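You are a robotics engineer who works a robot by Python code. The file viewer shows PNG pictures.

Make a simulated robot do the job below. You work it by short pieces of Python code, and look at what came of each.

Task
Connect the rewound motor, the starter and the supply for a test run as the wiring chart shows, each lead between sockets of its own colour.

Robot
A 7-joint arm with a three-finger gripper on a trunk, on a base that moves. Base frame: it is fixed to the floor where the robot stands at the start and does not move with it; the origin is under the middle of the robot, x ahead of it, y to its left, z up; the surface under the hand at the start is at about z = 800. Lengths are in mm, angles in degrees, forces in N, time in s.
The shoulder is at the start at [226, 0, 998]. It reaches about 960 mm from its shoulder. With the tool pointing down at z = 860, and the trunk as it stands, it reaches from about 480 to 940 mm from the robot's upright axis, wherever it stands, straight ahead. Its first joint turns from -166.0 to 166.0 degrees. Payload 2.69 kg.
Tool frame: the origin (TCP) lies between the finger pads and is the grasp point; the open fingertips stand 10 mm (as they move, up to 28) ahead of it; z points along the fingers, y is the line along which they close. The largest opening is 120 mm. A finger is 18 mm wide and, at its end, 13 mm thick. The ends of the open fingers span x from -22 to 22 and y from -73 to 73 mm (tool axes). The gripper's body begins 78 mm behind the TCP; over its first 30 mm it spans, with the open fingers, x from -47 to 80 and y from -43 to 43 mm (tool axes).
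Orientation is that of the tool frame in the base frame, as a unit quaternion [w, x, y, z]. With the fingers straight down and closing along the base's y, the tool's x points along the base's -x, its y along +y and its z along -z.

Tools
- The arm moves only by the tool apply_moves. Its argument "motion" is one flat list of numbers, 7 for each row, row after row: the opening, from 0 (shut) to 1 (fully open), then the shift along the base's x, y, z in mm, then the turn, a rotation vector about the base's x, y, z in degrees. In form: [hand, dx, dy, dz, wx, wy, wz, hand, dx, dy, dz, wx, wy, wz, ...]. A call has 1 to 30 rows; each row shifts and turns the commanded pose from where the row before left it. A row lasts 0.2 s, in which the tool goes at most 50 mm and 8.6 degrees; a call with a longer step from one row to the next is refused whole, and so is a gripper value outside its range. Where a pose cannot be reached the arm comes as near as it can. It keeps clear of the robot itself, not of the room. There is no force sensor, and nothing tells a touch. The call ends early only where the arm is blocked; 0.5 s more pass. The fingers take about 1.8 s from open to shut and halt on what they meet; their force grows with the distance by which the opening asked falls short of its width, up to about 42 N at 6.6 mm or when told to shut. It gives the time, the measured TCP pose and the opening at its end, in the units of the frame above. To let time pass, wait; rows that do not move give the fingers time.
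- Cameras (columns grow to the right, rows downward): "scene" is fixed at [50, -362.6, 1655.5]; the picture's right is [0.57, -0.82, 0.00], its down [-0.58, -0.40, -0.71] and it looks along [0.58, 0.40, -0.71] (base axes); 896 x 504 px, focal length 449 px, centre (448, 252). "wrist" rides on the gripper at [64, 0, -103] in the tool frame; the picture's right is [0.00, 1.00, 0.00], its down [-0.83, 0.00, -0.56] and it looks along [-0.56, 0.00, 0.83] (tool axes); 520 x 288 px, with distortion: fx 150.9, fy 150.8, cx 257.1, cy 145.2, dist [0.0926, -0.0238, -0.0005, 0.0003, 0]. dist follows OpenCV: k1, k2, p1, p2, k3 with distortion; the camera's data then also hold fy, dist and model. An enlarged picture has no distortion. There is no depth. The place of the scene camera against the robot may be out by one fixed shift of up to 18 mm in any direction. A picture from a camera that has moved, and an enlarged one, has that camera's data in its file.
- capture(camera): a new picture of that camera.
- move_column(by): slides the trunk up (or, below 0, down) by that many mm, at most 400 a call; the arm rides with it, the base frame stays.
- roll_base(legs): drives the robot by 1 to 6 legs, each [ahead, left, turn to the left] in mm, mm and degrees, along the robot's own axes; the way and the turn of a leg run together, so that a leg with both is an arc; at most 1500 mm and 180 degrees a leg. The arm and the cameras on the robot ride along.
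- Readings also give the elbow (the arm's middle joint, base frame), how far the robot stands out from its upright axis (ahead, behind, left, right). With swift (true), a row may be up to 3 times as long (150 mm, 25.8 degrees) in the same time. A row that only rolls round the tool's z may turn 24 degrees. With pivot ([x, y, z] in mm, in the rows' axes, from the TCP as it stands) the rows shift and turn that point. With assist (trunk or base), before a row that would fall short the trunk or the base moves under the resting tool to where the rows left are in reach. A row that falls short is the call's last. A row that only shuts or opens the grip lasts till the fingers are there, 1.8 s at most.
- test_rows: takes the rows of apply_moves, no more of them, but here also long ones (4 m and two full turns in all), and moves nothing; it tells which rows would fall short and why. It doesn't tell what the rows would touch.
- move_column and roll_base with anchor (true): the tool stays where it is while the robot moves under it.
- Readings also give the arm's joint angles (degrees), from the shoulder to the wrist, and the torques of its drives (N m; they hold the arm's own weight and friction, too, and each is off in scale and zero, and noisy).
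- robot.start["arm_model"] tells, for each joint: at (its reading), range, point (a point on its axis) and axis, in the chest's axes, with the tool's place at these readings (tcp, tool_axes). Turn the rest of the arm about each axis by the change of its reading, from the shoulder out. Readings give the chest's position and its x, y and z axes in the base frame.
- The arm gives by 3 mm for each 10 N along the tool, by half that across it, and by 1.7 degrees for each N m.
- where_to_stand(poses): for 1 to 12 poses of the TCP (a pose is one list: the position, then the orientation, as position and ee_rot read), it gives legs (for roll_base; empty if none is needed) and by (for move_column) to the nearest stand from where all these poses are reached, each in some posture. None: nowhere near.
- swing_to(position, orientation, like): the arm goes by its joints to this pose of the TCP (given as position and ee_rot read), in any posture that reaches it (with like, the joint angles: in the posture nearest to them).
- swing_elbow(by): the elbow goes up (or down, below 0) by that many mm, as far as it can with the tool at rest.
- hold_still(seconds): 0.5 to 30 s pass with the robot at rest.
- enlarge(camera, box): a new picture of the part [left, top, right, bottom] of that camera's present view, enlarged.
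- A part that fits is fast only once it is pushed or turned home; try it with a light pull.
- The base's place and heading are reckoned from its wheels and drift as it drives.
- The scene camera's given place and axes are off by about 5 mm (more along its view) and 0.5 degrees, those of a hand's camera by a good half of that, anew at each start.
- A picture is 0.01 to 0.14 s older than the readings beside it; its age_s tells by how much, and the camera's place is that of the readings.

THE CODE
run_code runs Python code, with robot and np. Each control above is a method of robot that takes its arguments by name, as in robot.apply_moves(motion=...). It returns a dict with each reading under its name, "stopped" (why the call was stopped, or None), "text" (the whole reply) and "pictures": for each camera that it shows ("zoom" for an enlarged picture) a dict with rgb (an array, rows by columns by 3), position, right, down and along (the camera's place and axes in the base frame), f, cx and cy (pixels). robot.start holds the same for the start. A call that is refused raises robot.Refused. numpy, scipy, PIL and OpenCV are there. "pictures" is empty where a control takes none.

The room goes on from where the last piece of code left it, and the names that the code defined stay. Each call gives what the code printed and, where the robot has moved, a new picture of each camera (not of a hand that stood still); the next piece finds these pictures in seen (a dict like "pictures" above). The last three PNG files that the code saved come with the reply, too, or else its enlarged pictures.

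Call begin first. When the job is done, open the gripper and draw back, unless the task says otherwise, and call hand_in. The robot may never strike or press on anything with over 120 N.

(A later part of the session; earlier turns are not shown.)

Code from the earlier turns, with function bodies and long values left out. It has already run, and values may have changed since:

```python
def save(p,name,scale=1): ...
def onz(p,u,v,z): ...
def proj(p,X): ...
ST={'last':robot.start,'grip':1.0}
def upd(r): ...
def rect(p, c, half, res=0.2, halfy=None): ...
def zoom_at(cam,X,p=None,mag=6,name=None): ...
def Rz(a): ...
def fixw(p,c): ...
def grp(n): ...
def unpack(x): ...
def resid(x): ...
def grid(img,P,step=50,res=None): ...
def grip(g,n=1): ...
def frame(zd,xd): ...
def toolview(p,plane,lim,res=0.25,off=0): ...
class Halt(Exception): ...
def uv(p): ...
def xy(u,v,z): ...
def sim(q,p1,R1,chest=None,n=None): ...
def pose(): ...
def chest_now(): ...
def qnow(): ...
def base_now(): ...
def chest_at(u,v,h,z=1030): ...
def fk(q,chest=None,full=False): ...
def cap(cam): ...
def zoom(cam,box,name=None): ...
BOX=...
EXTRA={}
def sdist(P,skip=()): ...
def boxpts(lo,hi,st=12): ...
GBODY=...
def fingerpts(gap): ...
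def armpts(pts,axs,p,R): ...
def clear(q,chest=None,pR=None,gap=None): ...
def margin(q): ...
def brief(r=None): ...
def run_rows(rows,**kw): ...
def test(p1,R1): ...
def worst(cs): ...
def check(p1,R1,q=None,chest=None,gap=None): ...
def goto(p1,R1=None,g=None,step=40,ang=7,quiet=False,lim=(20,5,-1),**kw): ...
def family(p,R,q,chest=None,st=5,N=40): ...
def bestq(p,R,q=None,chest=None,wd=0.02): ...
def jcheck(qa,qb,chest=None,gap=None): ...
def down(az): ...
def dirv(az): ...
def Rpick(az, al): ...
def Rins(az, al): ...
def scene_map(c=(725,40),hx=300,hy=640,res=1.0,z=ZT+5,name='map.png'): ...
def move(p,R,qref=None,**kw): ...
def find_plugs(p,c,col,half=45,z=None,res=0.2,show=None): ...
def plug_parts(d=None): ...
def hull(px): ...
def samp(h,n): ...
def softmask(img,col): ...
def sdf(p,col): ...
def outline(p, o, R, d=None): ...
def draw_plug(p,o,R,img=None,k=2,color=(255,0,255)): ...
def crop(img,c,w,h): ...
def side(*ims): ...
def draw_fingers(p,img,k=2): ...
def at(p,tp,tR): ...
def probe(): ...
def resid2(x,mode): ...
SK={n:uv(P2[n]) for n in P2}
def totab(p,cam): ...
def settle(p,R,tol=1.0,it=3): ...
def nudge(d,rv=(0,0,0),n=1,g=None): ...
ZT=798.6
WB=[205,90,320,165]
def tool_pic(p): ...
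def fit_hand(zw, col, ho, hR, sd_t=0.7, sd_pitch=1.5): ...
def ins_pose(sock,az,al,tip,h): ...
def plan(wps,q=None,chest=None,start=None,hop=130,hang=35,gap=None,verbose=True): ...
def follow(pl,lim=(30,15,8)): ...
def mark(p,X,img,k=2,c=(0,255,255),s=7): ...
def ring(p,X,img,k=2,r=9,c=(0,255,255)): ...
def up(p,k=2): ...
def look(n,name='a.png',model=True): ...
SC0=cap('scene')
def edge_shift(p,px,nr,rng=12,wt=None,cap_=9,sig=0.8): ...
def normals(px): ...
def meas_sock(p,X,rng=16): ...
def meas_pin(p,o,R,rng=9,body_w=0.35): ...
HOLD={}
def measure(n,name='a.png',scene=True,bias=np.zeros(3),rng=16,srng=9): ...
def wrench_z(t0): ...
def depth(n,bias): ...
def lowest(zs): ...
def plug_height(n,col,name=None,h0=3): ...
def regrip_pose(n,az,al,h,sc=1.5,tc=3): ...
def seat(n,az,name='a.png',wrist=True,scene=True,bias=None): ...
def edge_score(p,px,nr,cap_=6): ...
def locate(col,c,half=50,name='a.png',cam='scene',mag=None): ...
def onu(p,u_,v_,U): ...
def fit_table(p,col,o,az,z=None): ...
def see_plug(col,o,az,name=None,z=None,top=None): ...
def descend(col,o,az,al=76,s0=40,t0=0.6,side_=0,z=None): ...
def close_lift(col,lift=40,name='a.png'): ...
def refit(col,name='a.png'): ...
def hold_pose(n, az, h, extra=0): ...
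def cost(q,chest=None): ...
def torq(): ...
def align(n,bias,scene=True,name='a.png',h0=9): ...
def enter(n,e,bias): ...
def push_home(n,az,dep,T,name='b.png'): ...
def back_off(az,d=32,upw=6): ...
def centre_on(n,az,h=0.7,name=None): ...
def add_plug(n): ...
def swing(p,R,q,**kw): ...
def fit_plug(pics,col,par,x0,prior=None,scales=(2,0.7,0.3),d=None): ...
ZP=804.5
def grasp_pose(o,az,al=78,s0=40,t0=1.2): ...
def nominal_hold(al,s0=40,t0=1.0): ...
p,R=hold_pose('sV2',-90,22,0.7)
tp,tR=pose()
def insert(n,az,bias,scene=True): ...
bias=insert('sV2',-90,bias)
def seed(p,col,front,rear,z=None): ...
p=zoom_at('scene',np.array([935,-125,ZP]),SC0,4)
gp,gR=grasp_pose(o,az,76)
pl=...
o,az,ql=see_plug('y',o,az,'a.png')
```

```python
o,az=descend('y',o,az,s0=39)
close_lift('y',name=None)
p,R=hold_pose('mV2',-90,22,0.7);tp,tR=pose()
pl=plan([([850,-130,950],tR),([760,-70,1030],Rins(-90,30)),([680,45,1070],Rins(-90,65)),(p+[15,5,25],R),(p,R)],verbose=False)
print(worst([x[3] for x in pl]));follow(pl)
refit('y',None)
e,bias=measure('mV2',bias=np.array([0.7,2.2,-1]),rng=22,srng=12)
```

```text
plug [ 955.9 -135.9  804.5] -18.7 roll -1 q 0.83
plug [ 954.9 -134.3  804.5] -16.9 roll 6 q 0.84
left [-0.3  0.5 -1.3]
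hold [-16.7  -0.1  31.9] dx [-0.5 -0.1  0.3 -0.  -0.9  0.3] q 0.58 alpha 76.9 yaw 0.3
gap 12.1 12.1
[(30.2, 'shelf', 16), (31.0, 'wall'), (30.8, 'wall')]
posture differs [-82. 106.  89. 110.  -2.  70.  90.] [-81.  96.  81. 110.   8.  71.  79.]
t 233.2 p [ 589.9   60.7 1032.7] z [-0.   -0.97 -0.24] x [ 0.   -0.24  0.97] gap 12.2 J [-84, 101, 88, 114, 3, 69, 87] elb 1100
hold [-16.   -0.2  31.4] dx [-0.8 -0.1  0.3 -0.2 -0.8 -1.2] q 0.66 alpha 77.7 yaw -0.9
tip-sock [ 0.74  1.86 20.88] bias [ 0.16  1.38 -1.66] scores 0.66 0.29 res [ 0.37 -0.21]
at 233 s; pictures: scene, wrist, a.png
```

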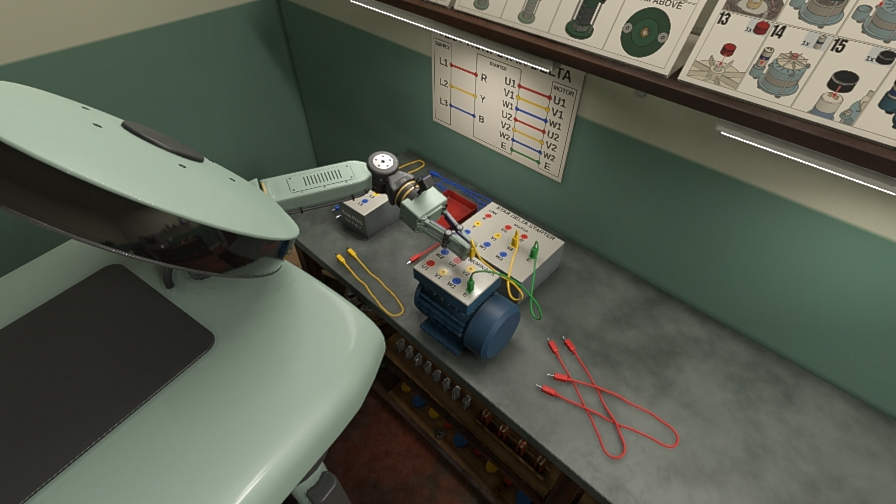

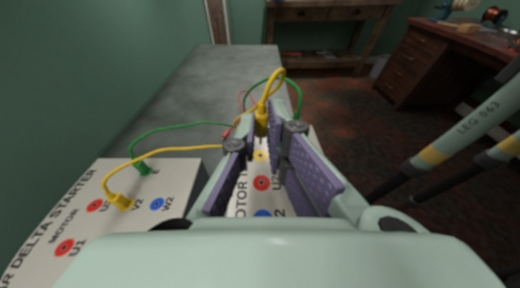

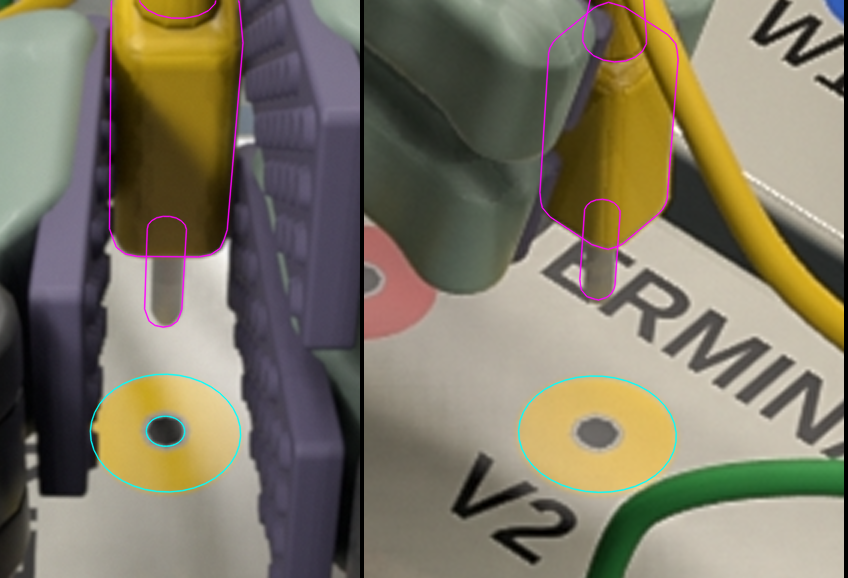

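```python
def refit(col,name='a.png'):
    zb=zoom('wrist',WB);best=None;ho0,hR0=nominal_hold(*ST['pick'])
    for d in (0,2.5,-2.5):
        r=fit_hand(zb,col,ho0+hR0[:,0]*d,hR0,sd_t=0.5,sd_pitch=0.8)
        if best is None or r[3]>best[3]+0.02: best=r
        if best[3]>0.85: break
    ho,hR,x,ql=best;S=tool_pic(zoom('wrist',[218,118,304,166]))
    u,s=meas_pin(S,ho,hR,5,body_w=0.25);tip_=ho+hR[:,0]*14;k=((tip_-S['position'])@S['along'])/S['f'];d=(u-proj(S,tip_))*k
    if s>0.3: ho=ho+S['right']*d[0]+S['down']*d[1]
    HOLD.update(o=ho,R=hR)
    print('hold',ho.round(1),'dx',x.round(1),'q',round(ql,2),'pin',d.round(2),round(s,2),'alpha',round(np.degrees(np.arctan2(-hR[0,0],hR[2,0])),1),'yaw',round(np.degrees(np.arcsin(hR[1,0])),1))
    if name: save(crop(draw_plug(tool_pic(zb),ho,hR),(510,289),420,578),name)
refit('y','a.png')
bias=insert('mV2',-90,bias)
nudge([0,20,60],n=3)
zoom('scene',[440,205,590,335],'c.png')
```

```text
hold [-16.2   0.1  31.7] dx [-1.1 -0.2  0.2 -0.3 -0.2 -0.6] q 0.7 pin [0.25 0.2 ] 0.58 alpha 76.2 yaw -0.6
tip-sock [ 0.38  1.59 21.08] bias [ 0.19  1.7  -1.18] scores 0.66 0.28 res [ 0.27 -0.12]
tip-sock [-0.03 -0.43  9.07] bias [ 0.04  1.27 -0.31] scores 0.47 0.57 res [ 0.09 -0.04]
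tip-sock [-0.1  -0.52  5.63] bias [ 0.12  1.51 -0.75] scores 0.39 0.58 res [-0.02  0.01]
enter (cmd,depth,N) [(3.5, 2.0, 1.7), (6.0, 4.2, 3.9), (8.5, 7.4, 5.3), (11.0, 8.4, 7.5)] dmax 7.8
regrip [ 0.  -7.5  7.3] gap 12.1 push (cmd,moved,N) [(2.5, 0.1, 5.6), (5.0, 1.7, 10.4), (7.5, 5.0, 8.1), (10.0, 5.5, 13.6), (12.5, 5.6, 19.9), (15.0, 5.7, 27.7)]
mV2 scene h 0.25 0.59 ring [-0.4  0.9] 0.62
mV2 wrist h 0.0 0.6 ring [ 7. -9.] 0.51
at 247 s; pictures: scene, wrist, a.png, b.png, c.png
```

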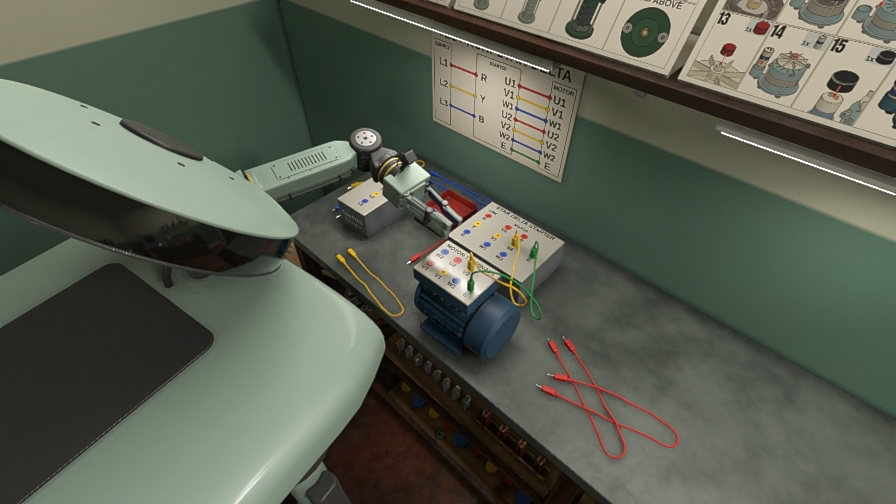

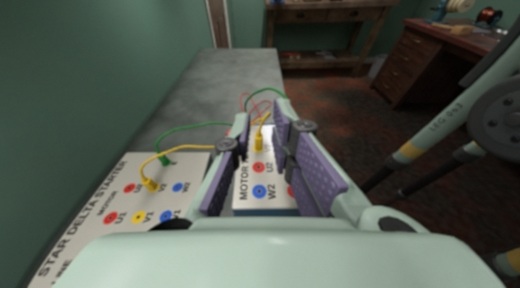

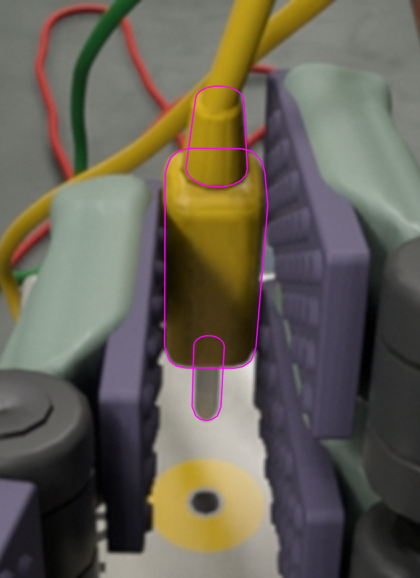

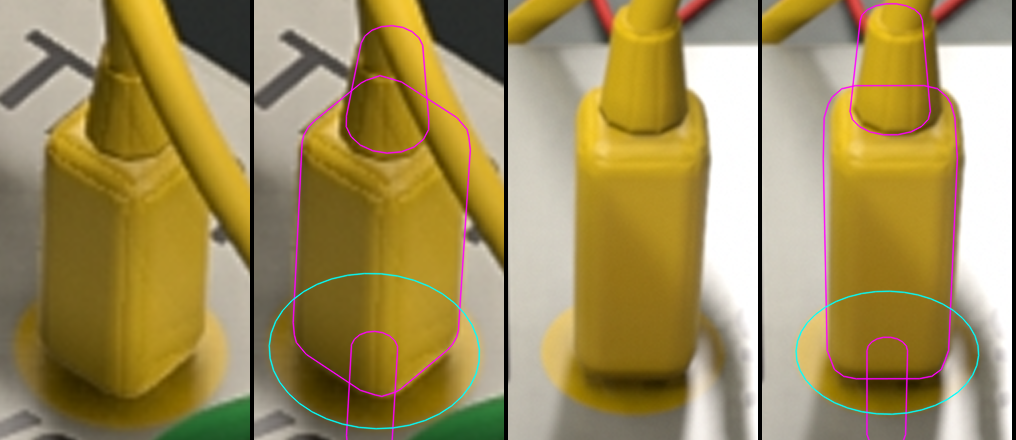

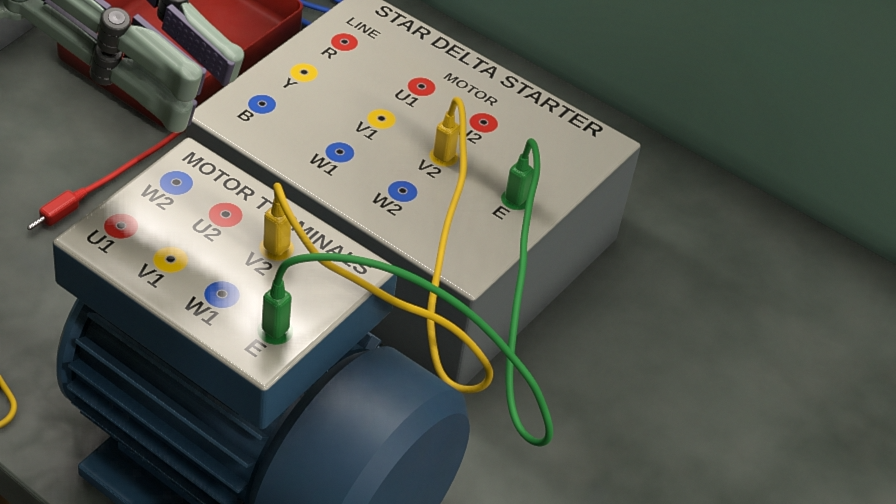

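```python
z=zoom('scene',[560,365,680,455]);save(z,'a.png')
im,P_=rect(zoom('scene',[510,320,710,475]),[620,-290,ZT+3],130,0.4,190);save(grid(im,P_),'b.png')
```

```text
at 247 s; pictures: a.png, b.png
```

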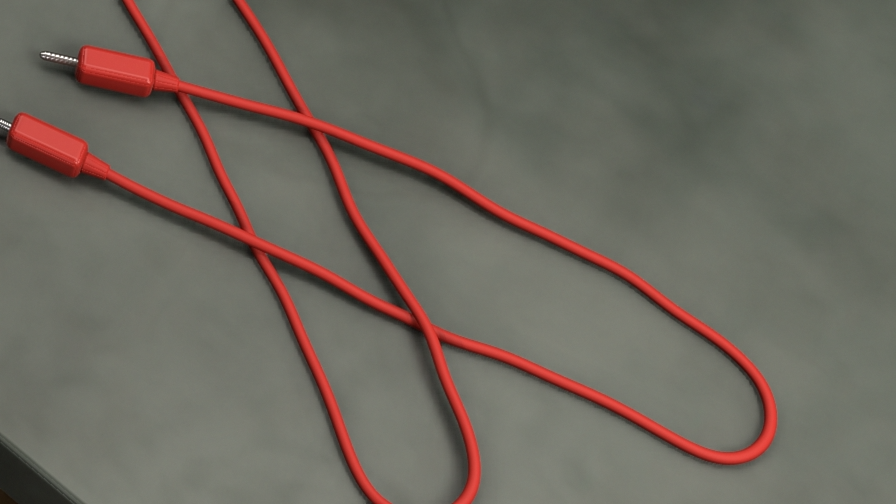

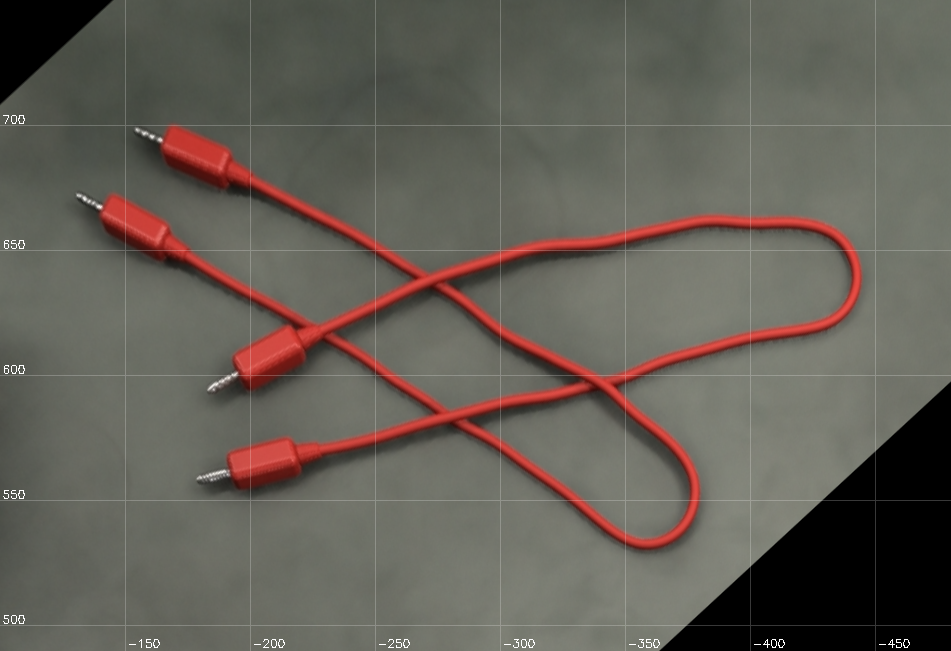

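```python
EXTRA['arch']=([535,-50,973],[620,45,1056])
cr=locate('r',[630,-185],85,'a.png',mag=5)
for o,az,_ in cr:
    gp,gR=grasp_pose(o,az,76);q=bestq(gp,gR,[-10,115,100,100,70,80,60-az/2]);print(o.round(),round(az),q.round(),clear(q),fk(q,None,True)[2][3].round())
for P_,az in [([800,-300],45),([540,-560],-80),([600,-560],-45),([520,-500],-80)]:
    gp,gR=grasp_pose(np.r_[P_,ZP],az,76);q=bestq(gp,gR,[20,110,100,60,70,80,100-az]);print(P_,None if q is None else (q.round(),clear(q)))
```

```text
[ 598.3 -196.2  804.5] 118.5 0.88
[ 663.8 -143.4  804.5] 61.0 0.99
[ 690.7 -167.1  804.5] 66.3 1.0
[ 559.5 -192.8  804.5] 104.1 0.97
[ 598. -196.  804.] 118 [  2. 124. 118. 100.  53.  75. -13.] [(41.4, 'arch', 10), (103.0, 'table'), (1.8, 'table')] [ 532.   40. 1218.]
[ 664. -143.  804.] 61 [ -9. 123. 112. 109.  71.  72.  37.] [(25.5, 'arch', 11), (65.3, 'motor'), (1.8, 'table')] [ 526.   95. 1218.]
[ 691. -167.  804.] 66 [ -3. 121. 114. 100.  70.  75.  36.] [(24.2, 'arch', 10), (91.6, 'motor'), (1.8, 'table')] [ 539.   68. 1203.]
[ 559. -193.  804.] 104 [ -0. 123. 112. 110.  59.  75. -10.] [(39.8, 'arch', 10), (103.0, 'table'), (1.8, 'table')] [ 532.   50. 1218.]
[800, -300] (array([ 24., 116., 135.,  63.,  57.,  72.,  72.]), [(42.7, 'arch', 5), (103.0, 'table'), (1.8, 'table')])
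[540, -560] (array([ 35., 117., 121.,  80.,  59.,  54., 167.]), [(77.0, 'arch', 4), (103.0, 'table'), (1.8, 'table')])
[600, -560] (array([ 39., 116., 126.,  72.,  62.,  59., 134.]), [(88.0, 'arch', 4), (103.0, 'table'), (1.8, 'table')])
[520, -500] (array([ 26., 122., 119.,  96.,  62.,  50., 161.]), [(82.7, 'arch', 4), (103.0, 'table'), (1.8, 'table')])
at 247 s; pictures: a.png
```

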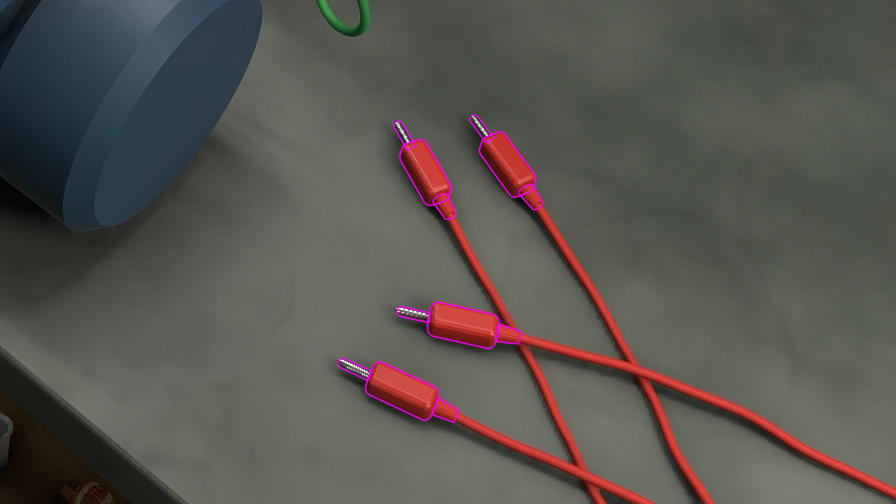

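```python
EXTRA['arch']=([535,-50,973],[620,45,1042])
def add_plug(n):
    X=SK[n];EXTRA['p'+n]=([X[0]-7,X[1]-7,X[2]],[X[0]+7,X[1]+7,X[2]+69])
for n in ['sE','mE','sV2','mV2']: add_plug(n)
def go(wps,gap=None,lim=(25,15,8)):
    pl=plan(wps,gap=gap,verbose=False)
    if pl is None: raise Halt('no plan')
    print('clear',[(float(a[0]),a[1]) for a in worst([x[3] for x in pl])],'hops',len(pl));follow(pl,lim)
o,az,_=cr[0];gp,gR=grasp_pose(o,az,85,s0=32,t0=5)
go([([680,110,1110],Rins(-90,65)),([680,-90,1105],Rins(-90,50)),([660,-210,1000],Rins(-100,15)),(gp+[0,0,45],gR)])
o,az,ql=see_plug('r',o,az,'a.png',z=ZP+1)
```

```text
clear [(35.3, 'shelf'), (68.1, 'arch'), (42.1, 'arch')] hops 7
t 255.1 p [ 603.2 -208.   878. ] z [-0.04  0.07 -1.  ] x [ 0.48 -0.88 -0.09] gap 20.7 J [-13, 112, 94, 109, 68, 84, -23] elb 1166
plug [ 597.5 -196.8  805.5] 117.5 roll 0 q 0.96
at 255 s; pictures: scene, wrist, a.png
```

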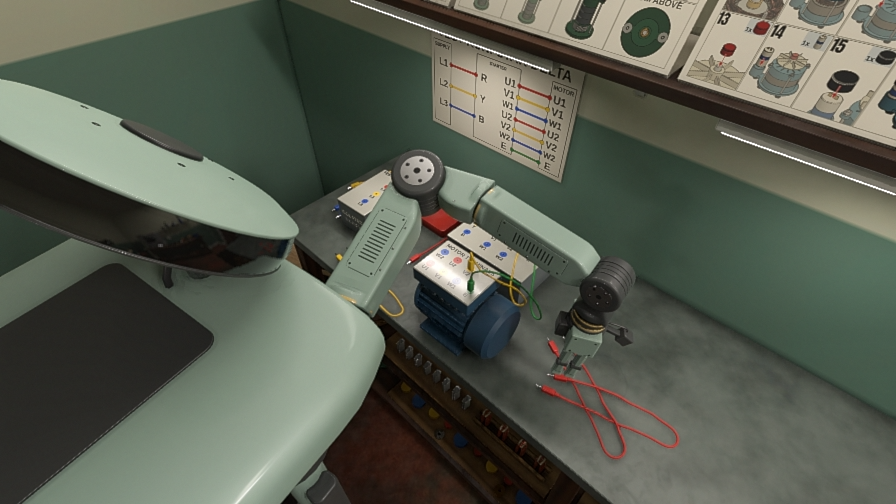

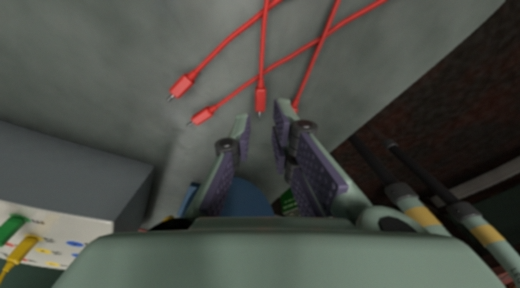

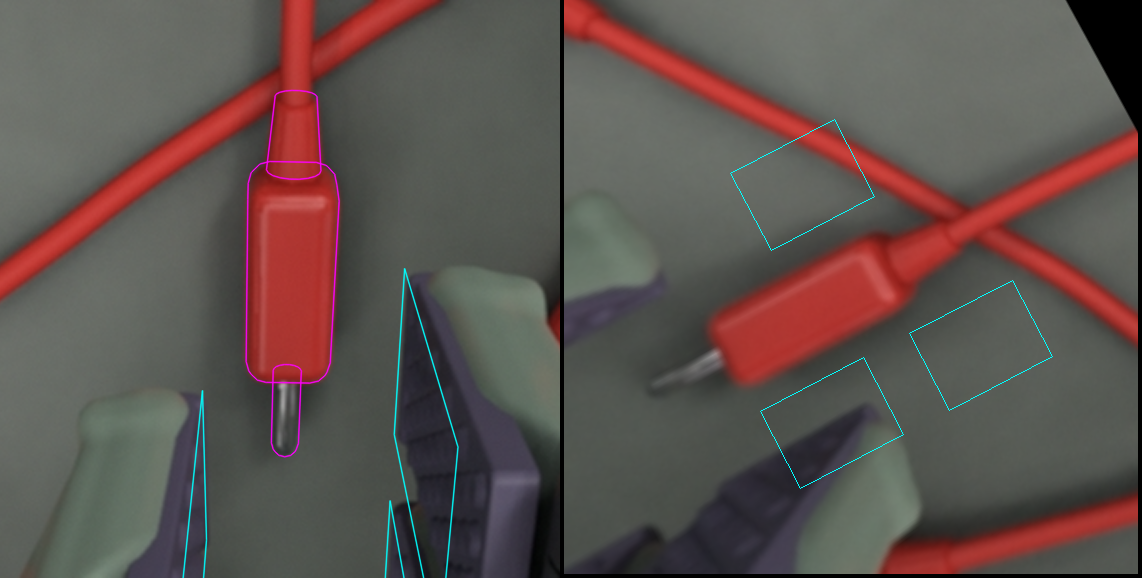

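```python
o,az=descend('r',o,az,al=82,s0=32,t0=1.5)
close_lift('r',lift=45,name=None)
def place_pose(o,az,h=0):
    Rp=Rz(az);R=Rp@HOLD['R'].T
    return np.array([o[0],o[1],ZP+h])-R@HOLD['o'],R
go([place_pose([700,-215],80,50),place_pose([795,-275],50,45)])
p,R=place_pose([795,-275],50,1.5);goto(p,R,step=15)
grip(26/120);nudge([0,0,70],n=3)
im,P_=rect(zoom('scene',[510,290,720,475]),[670,-330,ZT+3],190,0.55,230);save(grid(im,P_),'b.png')
```

```text
CLEARANCE [(15.4, 'arch', 10), (98.7, 'motor'), (17.0, 'table')] [ -9.88 110.08  98.2  107.36  69.69  84.08 -22.38]
Traceback (most recent call last):
  File "code64", line 1, in <module>
    o,az=descend('r',o,az,al=82,s0=32,t0=1.5)
         ~~~~~~~^^^^^^^^^^^^^^^^^^^^^^^^^^^^^
  File "code44", line 4, in descend
    gp,gR=grasp_pose(o,az,al,s0,t0);goto(gp+off-gR[:,2]*14,gR,step=15,quiet=True)
                                    ~~~~^^^^^^^^^^^^^^^^^^^^^^^^^^^^^^^^^^^^^^^^^
Halt: clearance
at 255 s; pictures: none, as the robot has not moved
```

```python
def elbow(by):
    p,R=pose();r=upd(robot.swing_elbow(by=by));print('elbow',r['elbow'],np.round(r['joint angles']),r['stopped'])
    if r['stopped']: raise Halt('elbow')
elbow(40)
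o,az=descend('r',o,az,al=82,s0=32,t0=1.5)
close_lift('r',lift=45,name=None)
def place_pose(o,az,h=0):
    Rp=Rz(az);R=Rp@HOLD['R'].T
    return np.array([o[0],o[1],ZP+h])-R@HOLD['o'],R
go([place_pose([700,-215],80,50),place_pose([795,-275],50,45)],lim=(15,15,8))
p,R=place_pose([795,-275],50,1.5);goto(p,R,step=15,lim=(12,5,-1))
grip(26/120);nudge([0,0,70],n=3)
im,P_=rect(zoom('scene',[510,290,720,475]),[670,-330,ZT+3],190,0.55,230);save(grid(im,P_),'b.png')
```

```text
elbow [536.7, 33.8, 1211.0] [-12. 120. 100. 109.  62.  77. -19.] None
plug [ 600.3 -195.1  804.5] 117.4 roll -1 q 0.96
CLEARANCE [(15.0, 'arch', 10), (98.5, 'motor'), (2.1, 'table')] [ -9.36 112.44 102.33 107.71  68.42  79.74 -21.09]
Traceback (most recent call last):
  File "code65", line 5, in <module>
    o,az=descend('r',o,az,al=82,s0=32,t0=1.5)
         ~~~~~~~^^^^^^^^^^^^^^^^^^^^^^^^^^^^^
  File "code44", line 6, in descend
    gp,gR=grasp_pose(o,az,al,s0,t0);goto(gp+off,gR,step=5,quiet=True)
                                    ~~~~^^^^^^^^^^^^^^^^^^^^^^^^^^^^^
Halt: clearance
at 257 s; pictures: scene, wrist, 713_zoom.png
```

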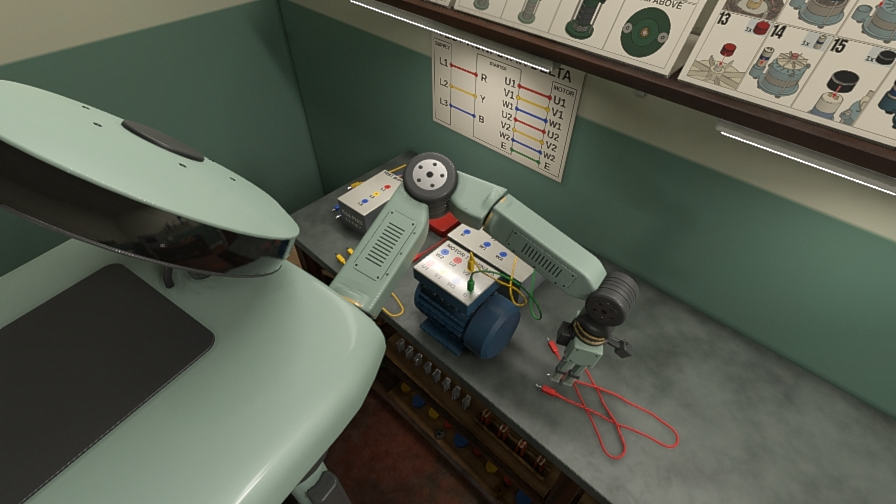

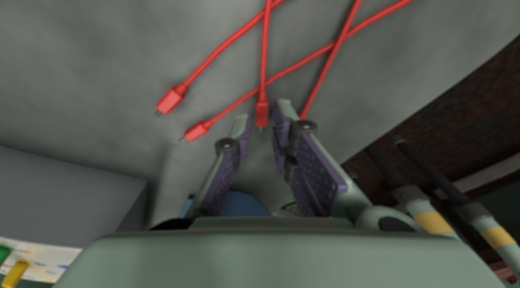

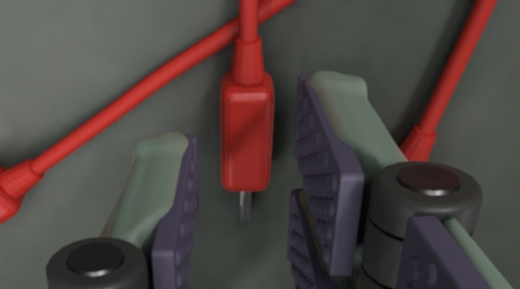

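```python
def clear(q,chest=None,pR=None,gap=None):
    p,R,pts,axs=fk(q,chest,True);P,r=armpts(pts,axs,p,R);d,w=sdist(P,skip=tuple(EXTRA));d2,w2=sdist(P,skip=tuple(BOX));m=d2+16<d;d[m]=d2[m]+16;w[m]=w2[m]
    i=np.argmin(d-r);out=[(round(float((d-r)[i]),1),w[i],int(i))]
    if pR is not None: p,R=pR
    d,w=sdist(GBODY@R.T+p);i=np.argmin(d);out.append((round(float(d[i]),1),w[i]))
    d,w=sdist(fingerpts(ST['grip']*120 if gap is None else gap)@R.T+p);i=np.argmin(d);out.append((round(float(d[i]),1),w[i]))
    return out
def place_pose(o,az,h=0):
    Rp=Rz(az);R=Rp@HOLD['R'].T
    return np.array([o[0],o[1],ZP+h])-R@HOLD['o'],R
o,az=descend('r',np.array([600.3,-195.1,ZP]),117.4,al=82,s0=32,t0=1.5)
close_lift('r',lift=45,name=None)
go([place_pose([700,-215],80,50),place_pose([795,-275],50,45)])
p,R=place_pose([795,-275],50,1.5);goto(p,R,step=15)
grip(26/120);nudge([0,0,70],n=3)
im,P_=rect(zoom('scene',[510,290,720,475]),[670,-330,ZT+3],190,0.55,230);save(grid(im,P_),'b.png')
```

```text
plug [ 598.8 -196.2  804.5] 117.6 roll 0 q 0.97
plug [ 599.1 -197.   804.5] 117.5 roll 1 q 0.94
left [ 0.9 -0.5  1.2]
hold [-10.7   0.2  28.2] dx [ 0.4  0.2 -0.1  0.2  0.   0.1] q 1.0 pin [-0.11 -0.43] 0.26 alpha 82.0 yaw 0.1
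gap 11.9 11.9
clear [(41.8, 'arch'), (101.5, 'motor'), (42.2, 'table')] hops 3
posture differs [ -7. 114.  99.  99.  68.  86.   3.] [ -5. 122. 107.  98.  60.  79.   6.]
posture differs [ -4. 111.  99.  90.  73.  88.  26.] [ -1. 121. 111.  90.  62.  79.  30.]
posture differs [ 11. 112. 114.  65.  67.  82.  69.] [ 17. 120. 130.  65.  52.  75.  73.]
t 264.7 p [ 785.9 -286.3  875.7] z [ 0.09  0.1  -0.99] x [-0.64 -0.76 -0.14] gap 11.9 J [11, 112, 114, 65, 67, 82, 69] elb 1154
t 265.7 p [ 784.7 -286.9  833.6] z [ 0.09  0.1  -0.99] x [-0.64 -0.76 -0.14] gap 11.9 J [12, 109, 115, 66, 70, 79, 67] elb 1135
at 268 s; pictures: scene, wrist, b.png
```

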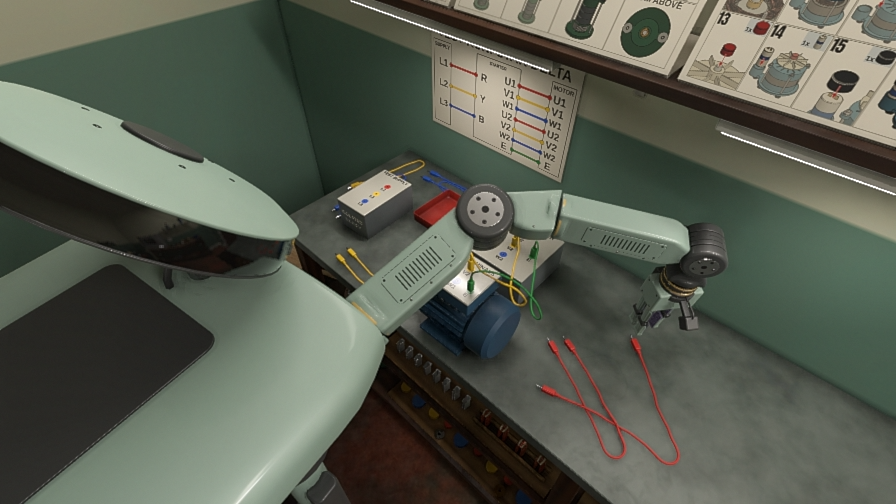

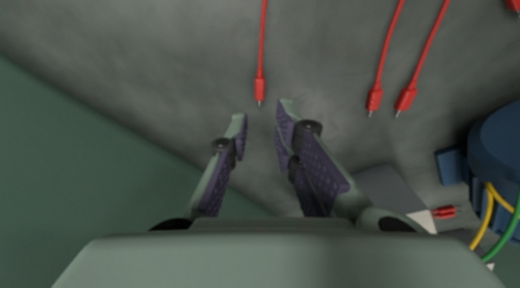

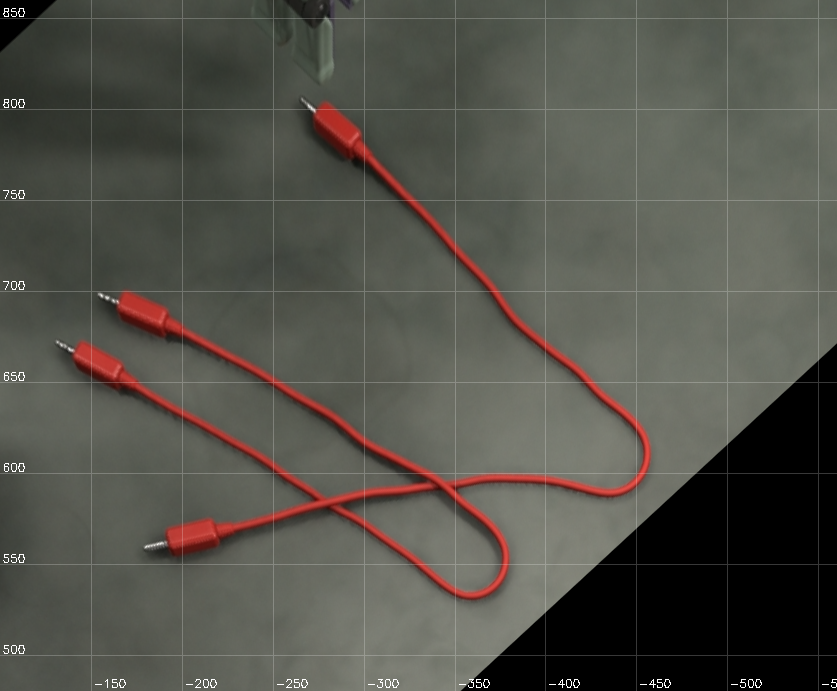

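```python
_cost=cost
def cost(q,chest=None): return _cost(q,chest)+max(0,q[1]-112)**2*2
o,az,_=cr[2];gp,gR=grasp_pose(o,az,82,32,1.5)
grip(24/120)
go([(gp+[0,0,45],gR)])
o,az,ql=see_plug('r',o,az)
o,az=descend('r',o,az,al=82,s0=32,t0=1.0)
close_lift('r',lift=50,name=None)
go([place_pose([680,-230],55,130),place_pose([700,-380],5,150),place_pose([620,-520],-40,130),place_pose([520,-570],-65,50)])
p,R=place_pose([520,-590],-65,1.5);goto(p,R,step=15)
grip(26/120);nudge([0,0,70],n=3)
save(cap('wrist'),'a.png')
im,P_=rect(zoom('scene',[510,290,780,504]),[650,-380,ZT+3],200,0.6,270);save(grid(im,P_),'b.png')
```

```text
clear [(53.4, 'arch'), (76.9, 'motor'), (47.1, 'table')] hops 2
t 270.9 p [ 686.8 -179.9  877.3] z [ 0.05  0.12 -0.99] x [-0.4  -0.91 -0.13] gap 24.1 J [-13, 113, 98, 100, 73, 84, 38] elb 1167
plug [ 693.3 -166.   804.5] 66.4 roll 0 q 1.0
plug [ 691.8 -166.9  804.5] 66.3 roll 0 q 1.0
CLEARANCE [(13.4, 'arch', 10), (74.9, 'motor'), (1.6, 'table')] [-12.81 106.81  99.66 101.24  79.86  84.08  36.2 ]
Traceback (most recent call last):
  File "code67", line 7, in <module>
    o,az=descend('r',o,az,al=82,s0=32,t0=1.0)
         ~~~~~~~^^^^^^^^^^^^^^^^^^^^^^^^^^^^^
  File "code44", line 6, in descend
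    gp,gR=grasp_pose(o,az,al,s0,t0);goto(gp+off,gR,step=5,quiet=True)
                                    ~~~~^^^^^^^^^^^^^^^^^^^^^^^^^^^^^
Halt: clearance
at 272 s; pictures: scene, wrist, 740_zoom.png, 744_zoom.png
```

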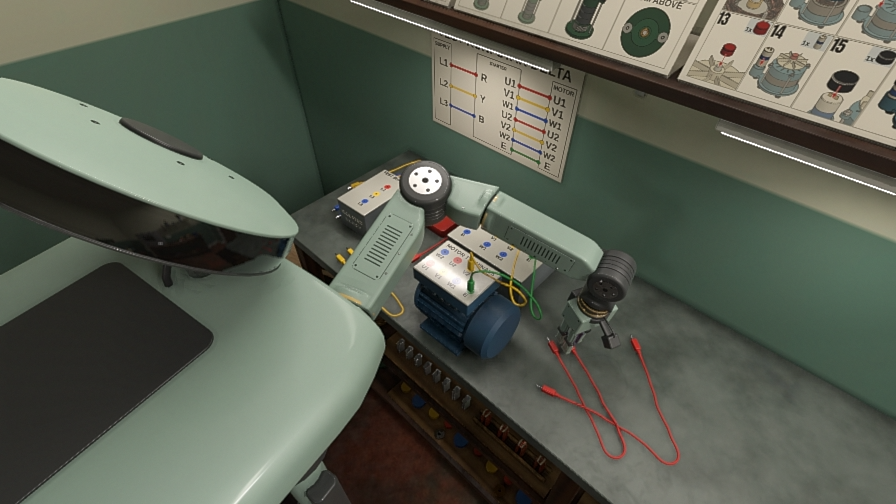

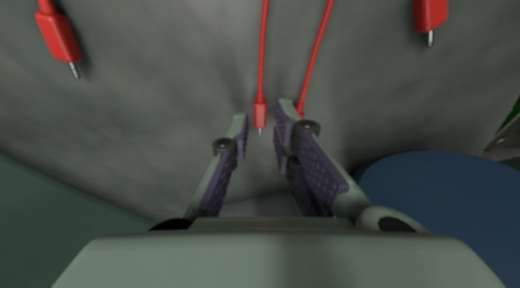

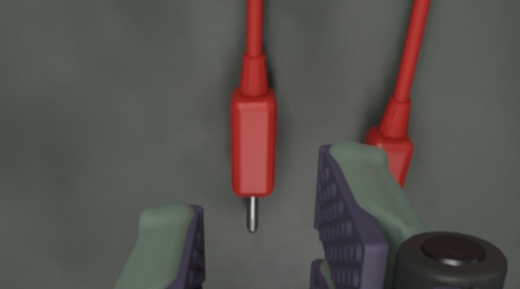

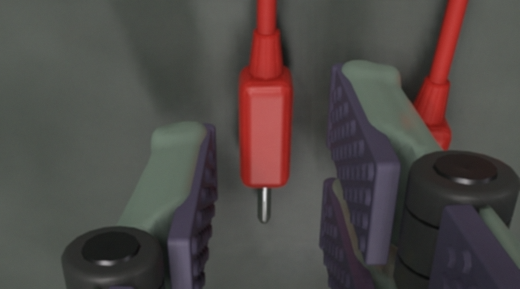

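```python
_goto=goto
def goto(p1,R1=None,**kw):
    R_=pose()[1] if R1 is None else R1
    w,_,_,_=check(p1,R_)
    if w[0][0]<25 and w[0][1] in EXTRA and qnow()[1]<113: elbow(30)
    return _goto(p1,R1,**kw)
o,az=descend('r',np.array([691.8,-166.9,ZP]),66.3,al=82,s0=32,t0=1.0)
close_lift('r',lift=50,name=None)
go([place_pose([680,-230],55,130),place_pose([700,-380],5,150),place_pose([620,-520],-40,130),place_pose([520,-570],-65,50)])
p,R=place_pose([520,-590],-65,1.5);goto(p,R,step=15)
grip(26/120);nudge([0,0,70],n=3)
im,P_=rect(zoom('scene',[510,290,780,504]),[650,-380,ZT+3],200,0.6,270);save(grid(im,P_),'b.png')
```

```text
elbow [563.3, 35.9, 1165.1] [-12. 113. 103. 101.  75.  80.  37.] None
plug [ 692.7 -166.1  804.5] 66.2 roll 0 q 1.0
elbow [552.8, 26.7, 1180.4] [-10. 116. 106. 101.  71.  77.  38.] None
plug [ 691.6 -166.2  804.5] 66.3 roll 0 q 1.0
left [-0.2 -1.9 -0.9]
hold [-10.4   0.2  27.7] dx [ 0.   0.4 -0.1 -0.   0.   0.6] q 1.0 pin [-0.17  0.02] 0.36 alpha 82.0 yaw 0.6
gap 11.9 11.9
clear [(62.2, 'arch'), (104.4, 'motor'), (51.7, 'table')] hops 7
t 285.4 p [ 515.7 -556.1  879.8] z [ 0.06 -0.13 -0.99] x [-0.41  0.9  -0.14] gap 12.3 J [39, 110, 106, 70, 70, 76, 149] elb 1146
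t 286.7 p [ 511.4 -579.4  833.5] z [ 0.05 -0.13 -0.99] x [-0.41  0.9  -0.14] gap 12.3 J [43, 105, 108, 65, 72, 74, 150] elb 1111
at 288 s; pictures: scene, wrist, b.png
```

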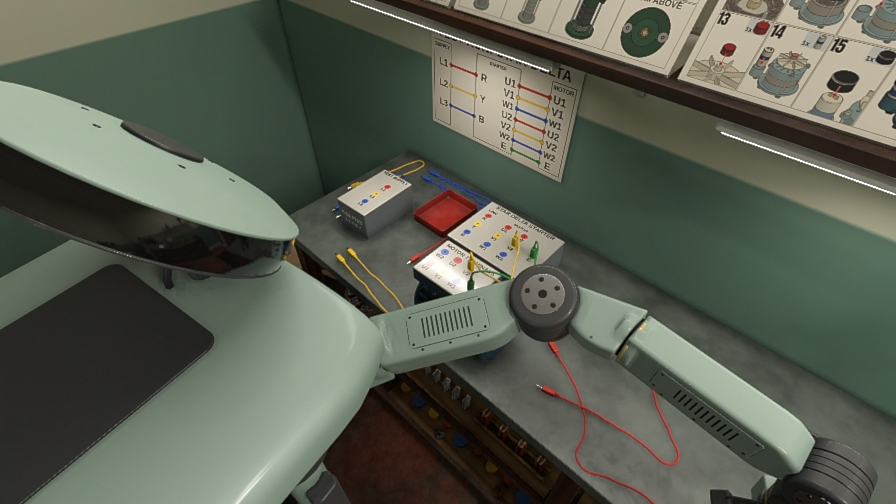

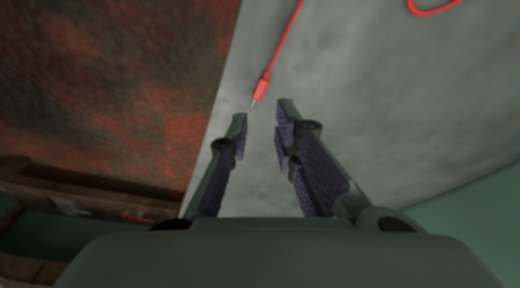

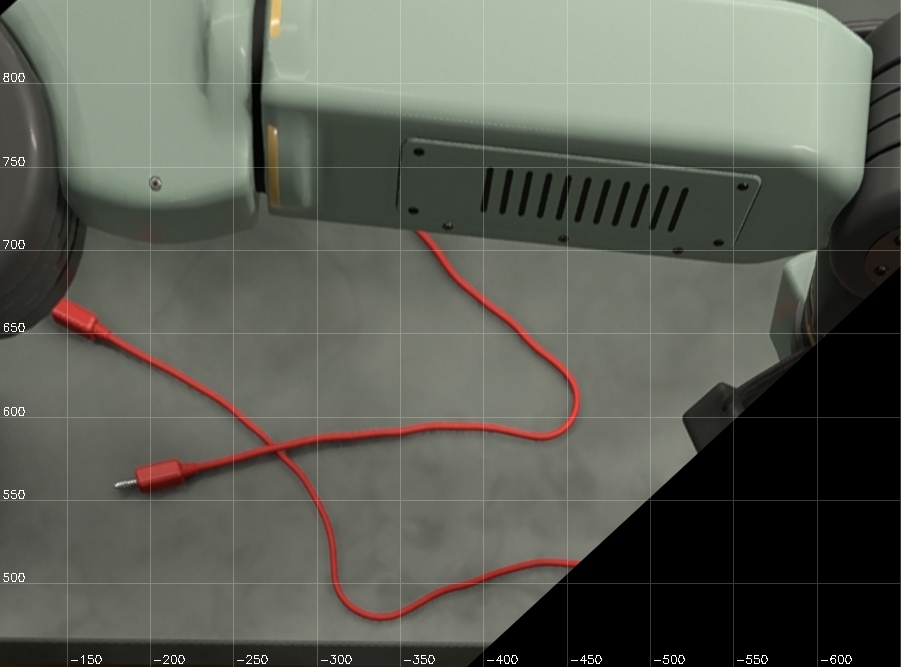

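```python
o,az=np.array([797,-274,ZP]),50
gp,gR=grasp_pose(o,az,76)
go([([560,-520,940],Rpick(-40,80)),([720,-350,930],Rpick(30,78)),(gp-gR[:,2]*45,gR)])
o,az,ql=see_plug('r',o,az,'a.png')
if ql>0.8:
    o,az=descend('r',o,az,s0=39);close_lift('r',name=None)
    p,R=hold_pose('sU2',-90,22,0.7);tp,tR=pose()
    go([([820,-220,950],tR),([845,-90,1000],Rins(-90,25)),([845,60,1010],Rins(-90,70)),(p+[0,0,25],R),(p,R)])
    refit('r',None)
    e,bias=measure('sU2','b.png',bias=np.array([0.3,1.5,-1]),rng=22,srng=12)
```

```text
clear [(56.1, 'arch'), (146.6, 'table'), (45.5, 'table')] hops 5
t 293.7 p [ 773.8 -302.4  875.4] z [ 0.15  0.19 -0.97] x [-0.63 -0.74 -0.24] gap 26.1 J [15, 112, 114, 66, 72, 86, 64] elb 1154
plug [ 796.1 -275.6  804.5] 48.8 roll -2 q 1.0
plug [ 796.1 -275.2  804.5] 49.5 roll 1 q 0.96
plug [ 795.5 -274.9  804.5] 49.6 roll 0 q 0.96
left [ 1.6  0.4 -1.1]
hold [-17.5   0.3  32.4] dx [ 0.5  0.2  0.1 -1.4  0.1  0.1] q 0.82 pin [ 0.07 -0.11] 0.3 alpha 75.9 yaw 0.1
gap 12.6 12.6
clear [(50.6, 'shelf'), (37.5, 'starter'), (22.2, 'psV2')] hops 7
t 307.6 p [822.8  82.5 948.6] z [-0.   -0.97 -0.26] x [ 0.   -0.26  0.97] gap 12.0 J [-43, 102, 116, 59, -10, 84, 104] elb 1089
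hold [-17.5   0.2  32.3] dx [ 0.3  0.2  0.   0.6 -0.1  0.1] q 0.96 pin [0.05 0.  ] 0.51 alpha 76.1 yaw 0.1
tip-sock [ 0.16  1.15 19.36] bias [ 0.99  0.65 -1.9 ] scores 0.59 0.23 res [-0.03 -0.01]
at 308 s; pictures: scene, wrist, a.png, b.png
```

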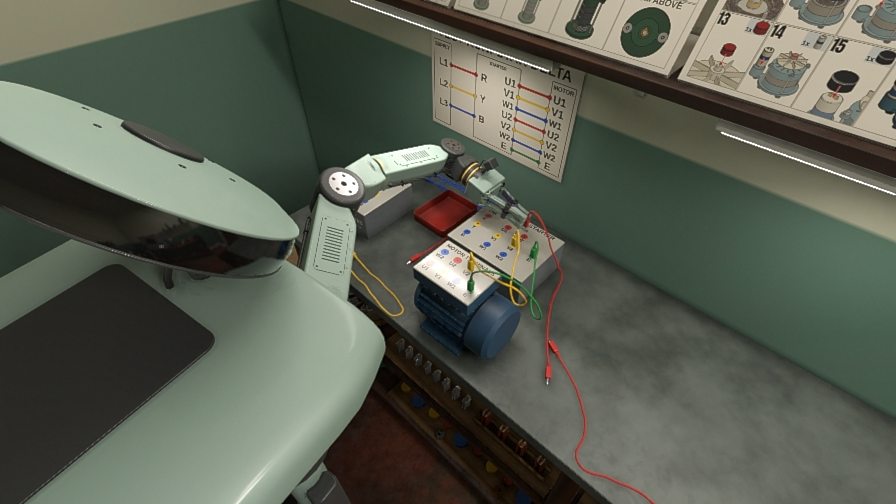

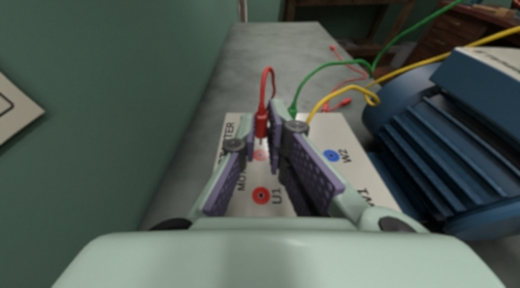

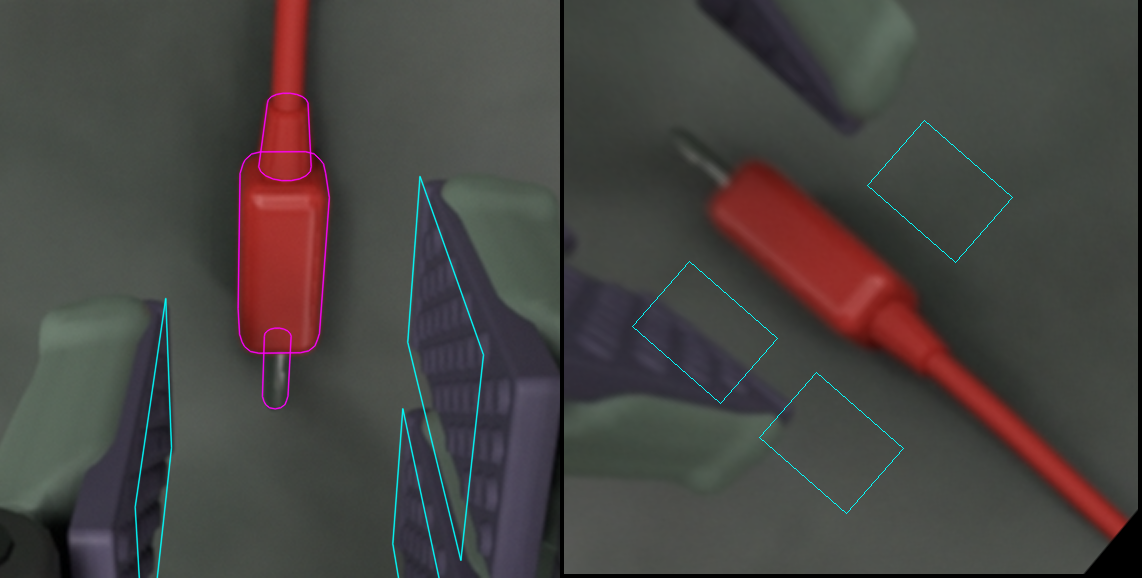

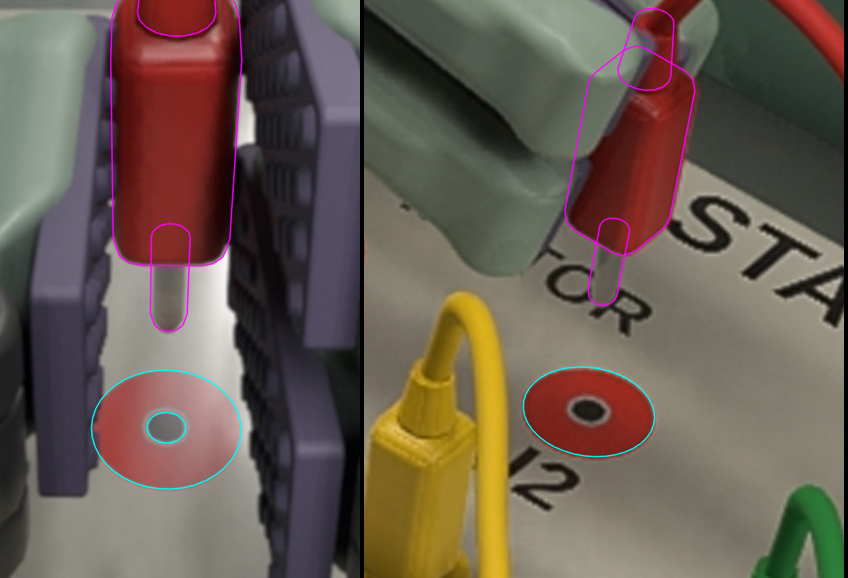

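```python
bias=insert('sU2',-90,bias)
nudge([0,10,85],n=3)
c=locate('r',[600,-175],70,'c.png',mag=5)
```

```text
tip-sock [ 0.17  1.12 19.28] bias [ 1.    0.63 -1.97] scores 0.58 0.23 res [-0.04  0.01]
tip-sock [-0.13 -1.88  9.46] bias [ 0.75 -0.68 -1.47] scores 0.54 0.42 res [-0.15  0.06]
tip-sock [-0.24  0.08  4.21] bias [-1.19  0.05 -2.73] scores 0.43 0.43 res [-0.03  0.01]
enter (cmd,depth,N) [(3.5, 2.8, 1.1), (6.0, 3.3, 2.3), (8.5, 6.5, 2.9), (11.0, 9.0, 5.3), (13.5, 10.3, 8.3)] dmax 9.1
regrip [ 0.  -7.8  5.9] gap 11.8 push (cmd,moved,N) [(2.5, 0.0, 3.2), (5.0, 0.2, 8.3), (7.5, 3.2, 8.3), (10.0, 4.0, 8.3), (12.5, 4.1, 12.5), (15.0, 4.2, 16.4), (17.5, 4.3, 22.0), (20.0, 4.1, 27.4)]
sU2 scene h -0.25 0.6 ring [-0.1  0.5] 0.8
sU2 wrist h 0.25 0.78 ring [-0.1 -7.4] 0.52
[ 585.3 -190.1  804.5] -149.0 0.96
[ 663.6 -143.5  804.5] 62.5 0.83
at 322 s; pictures: scene, wrist, b.png, c.png
```

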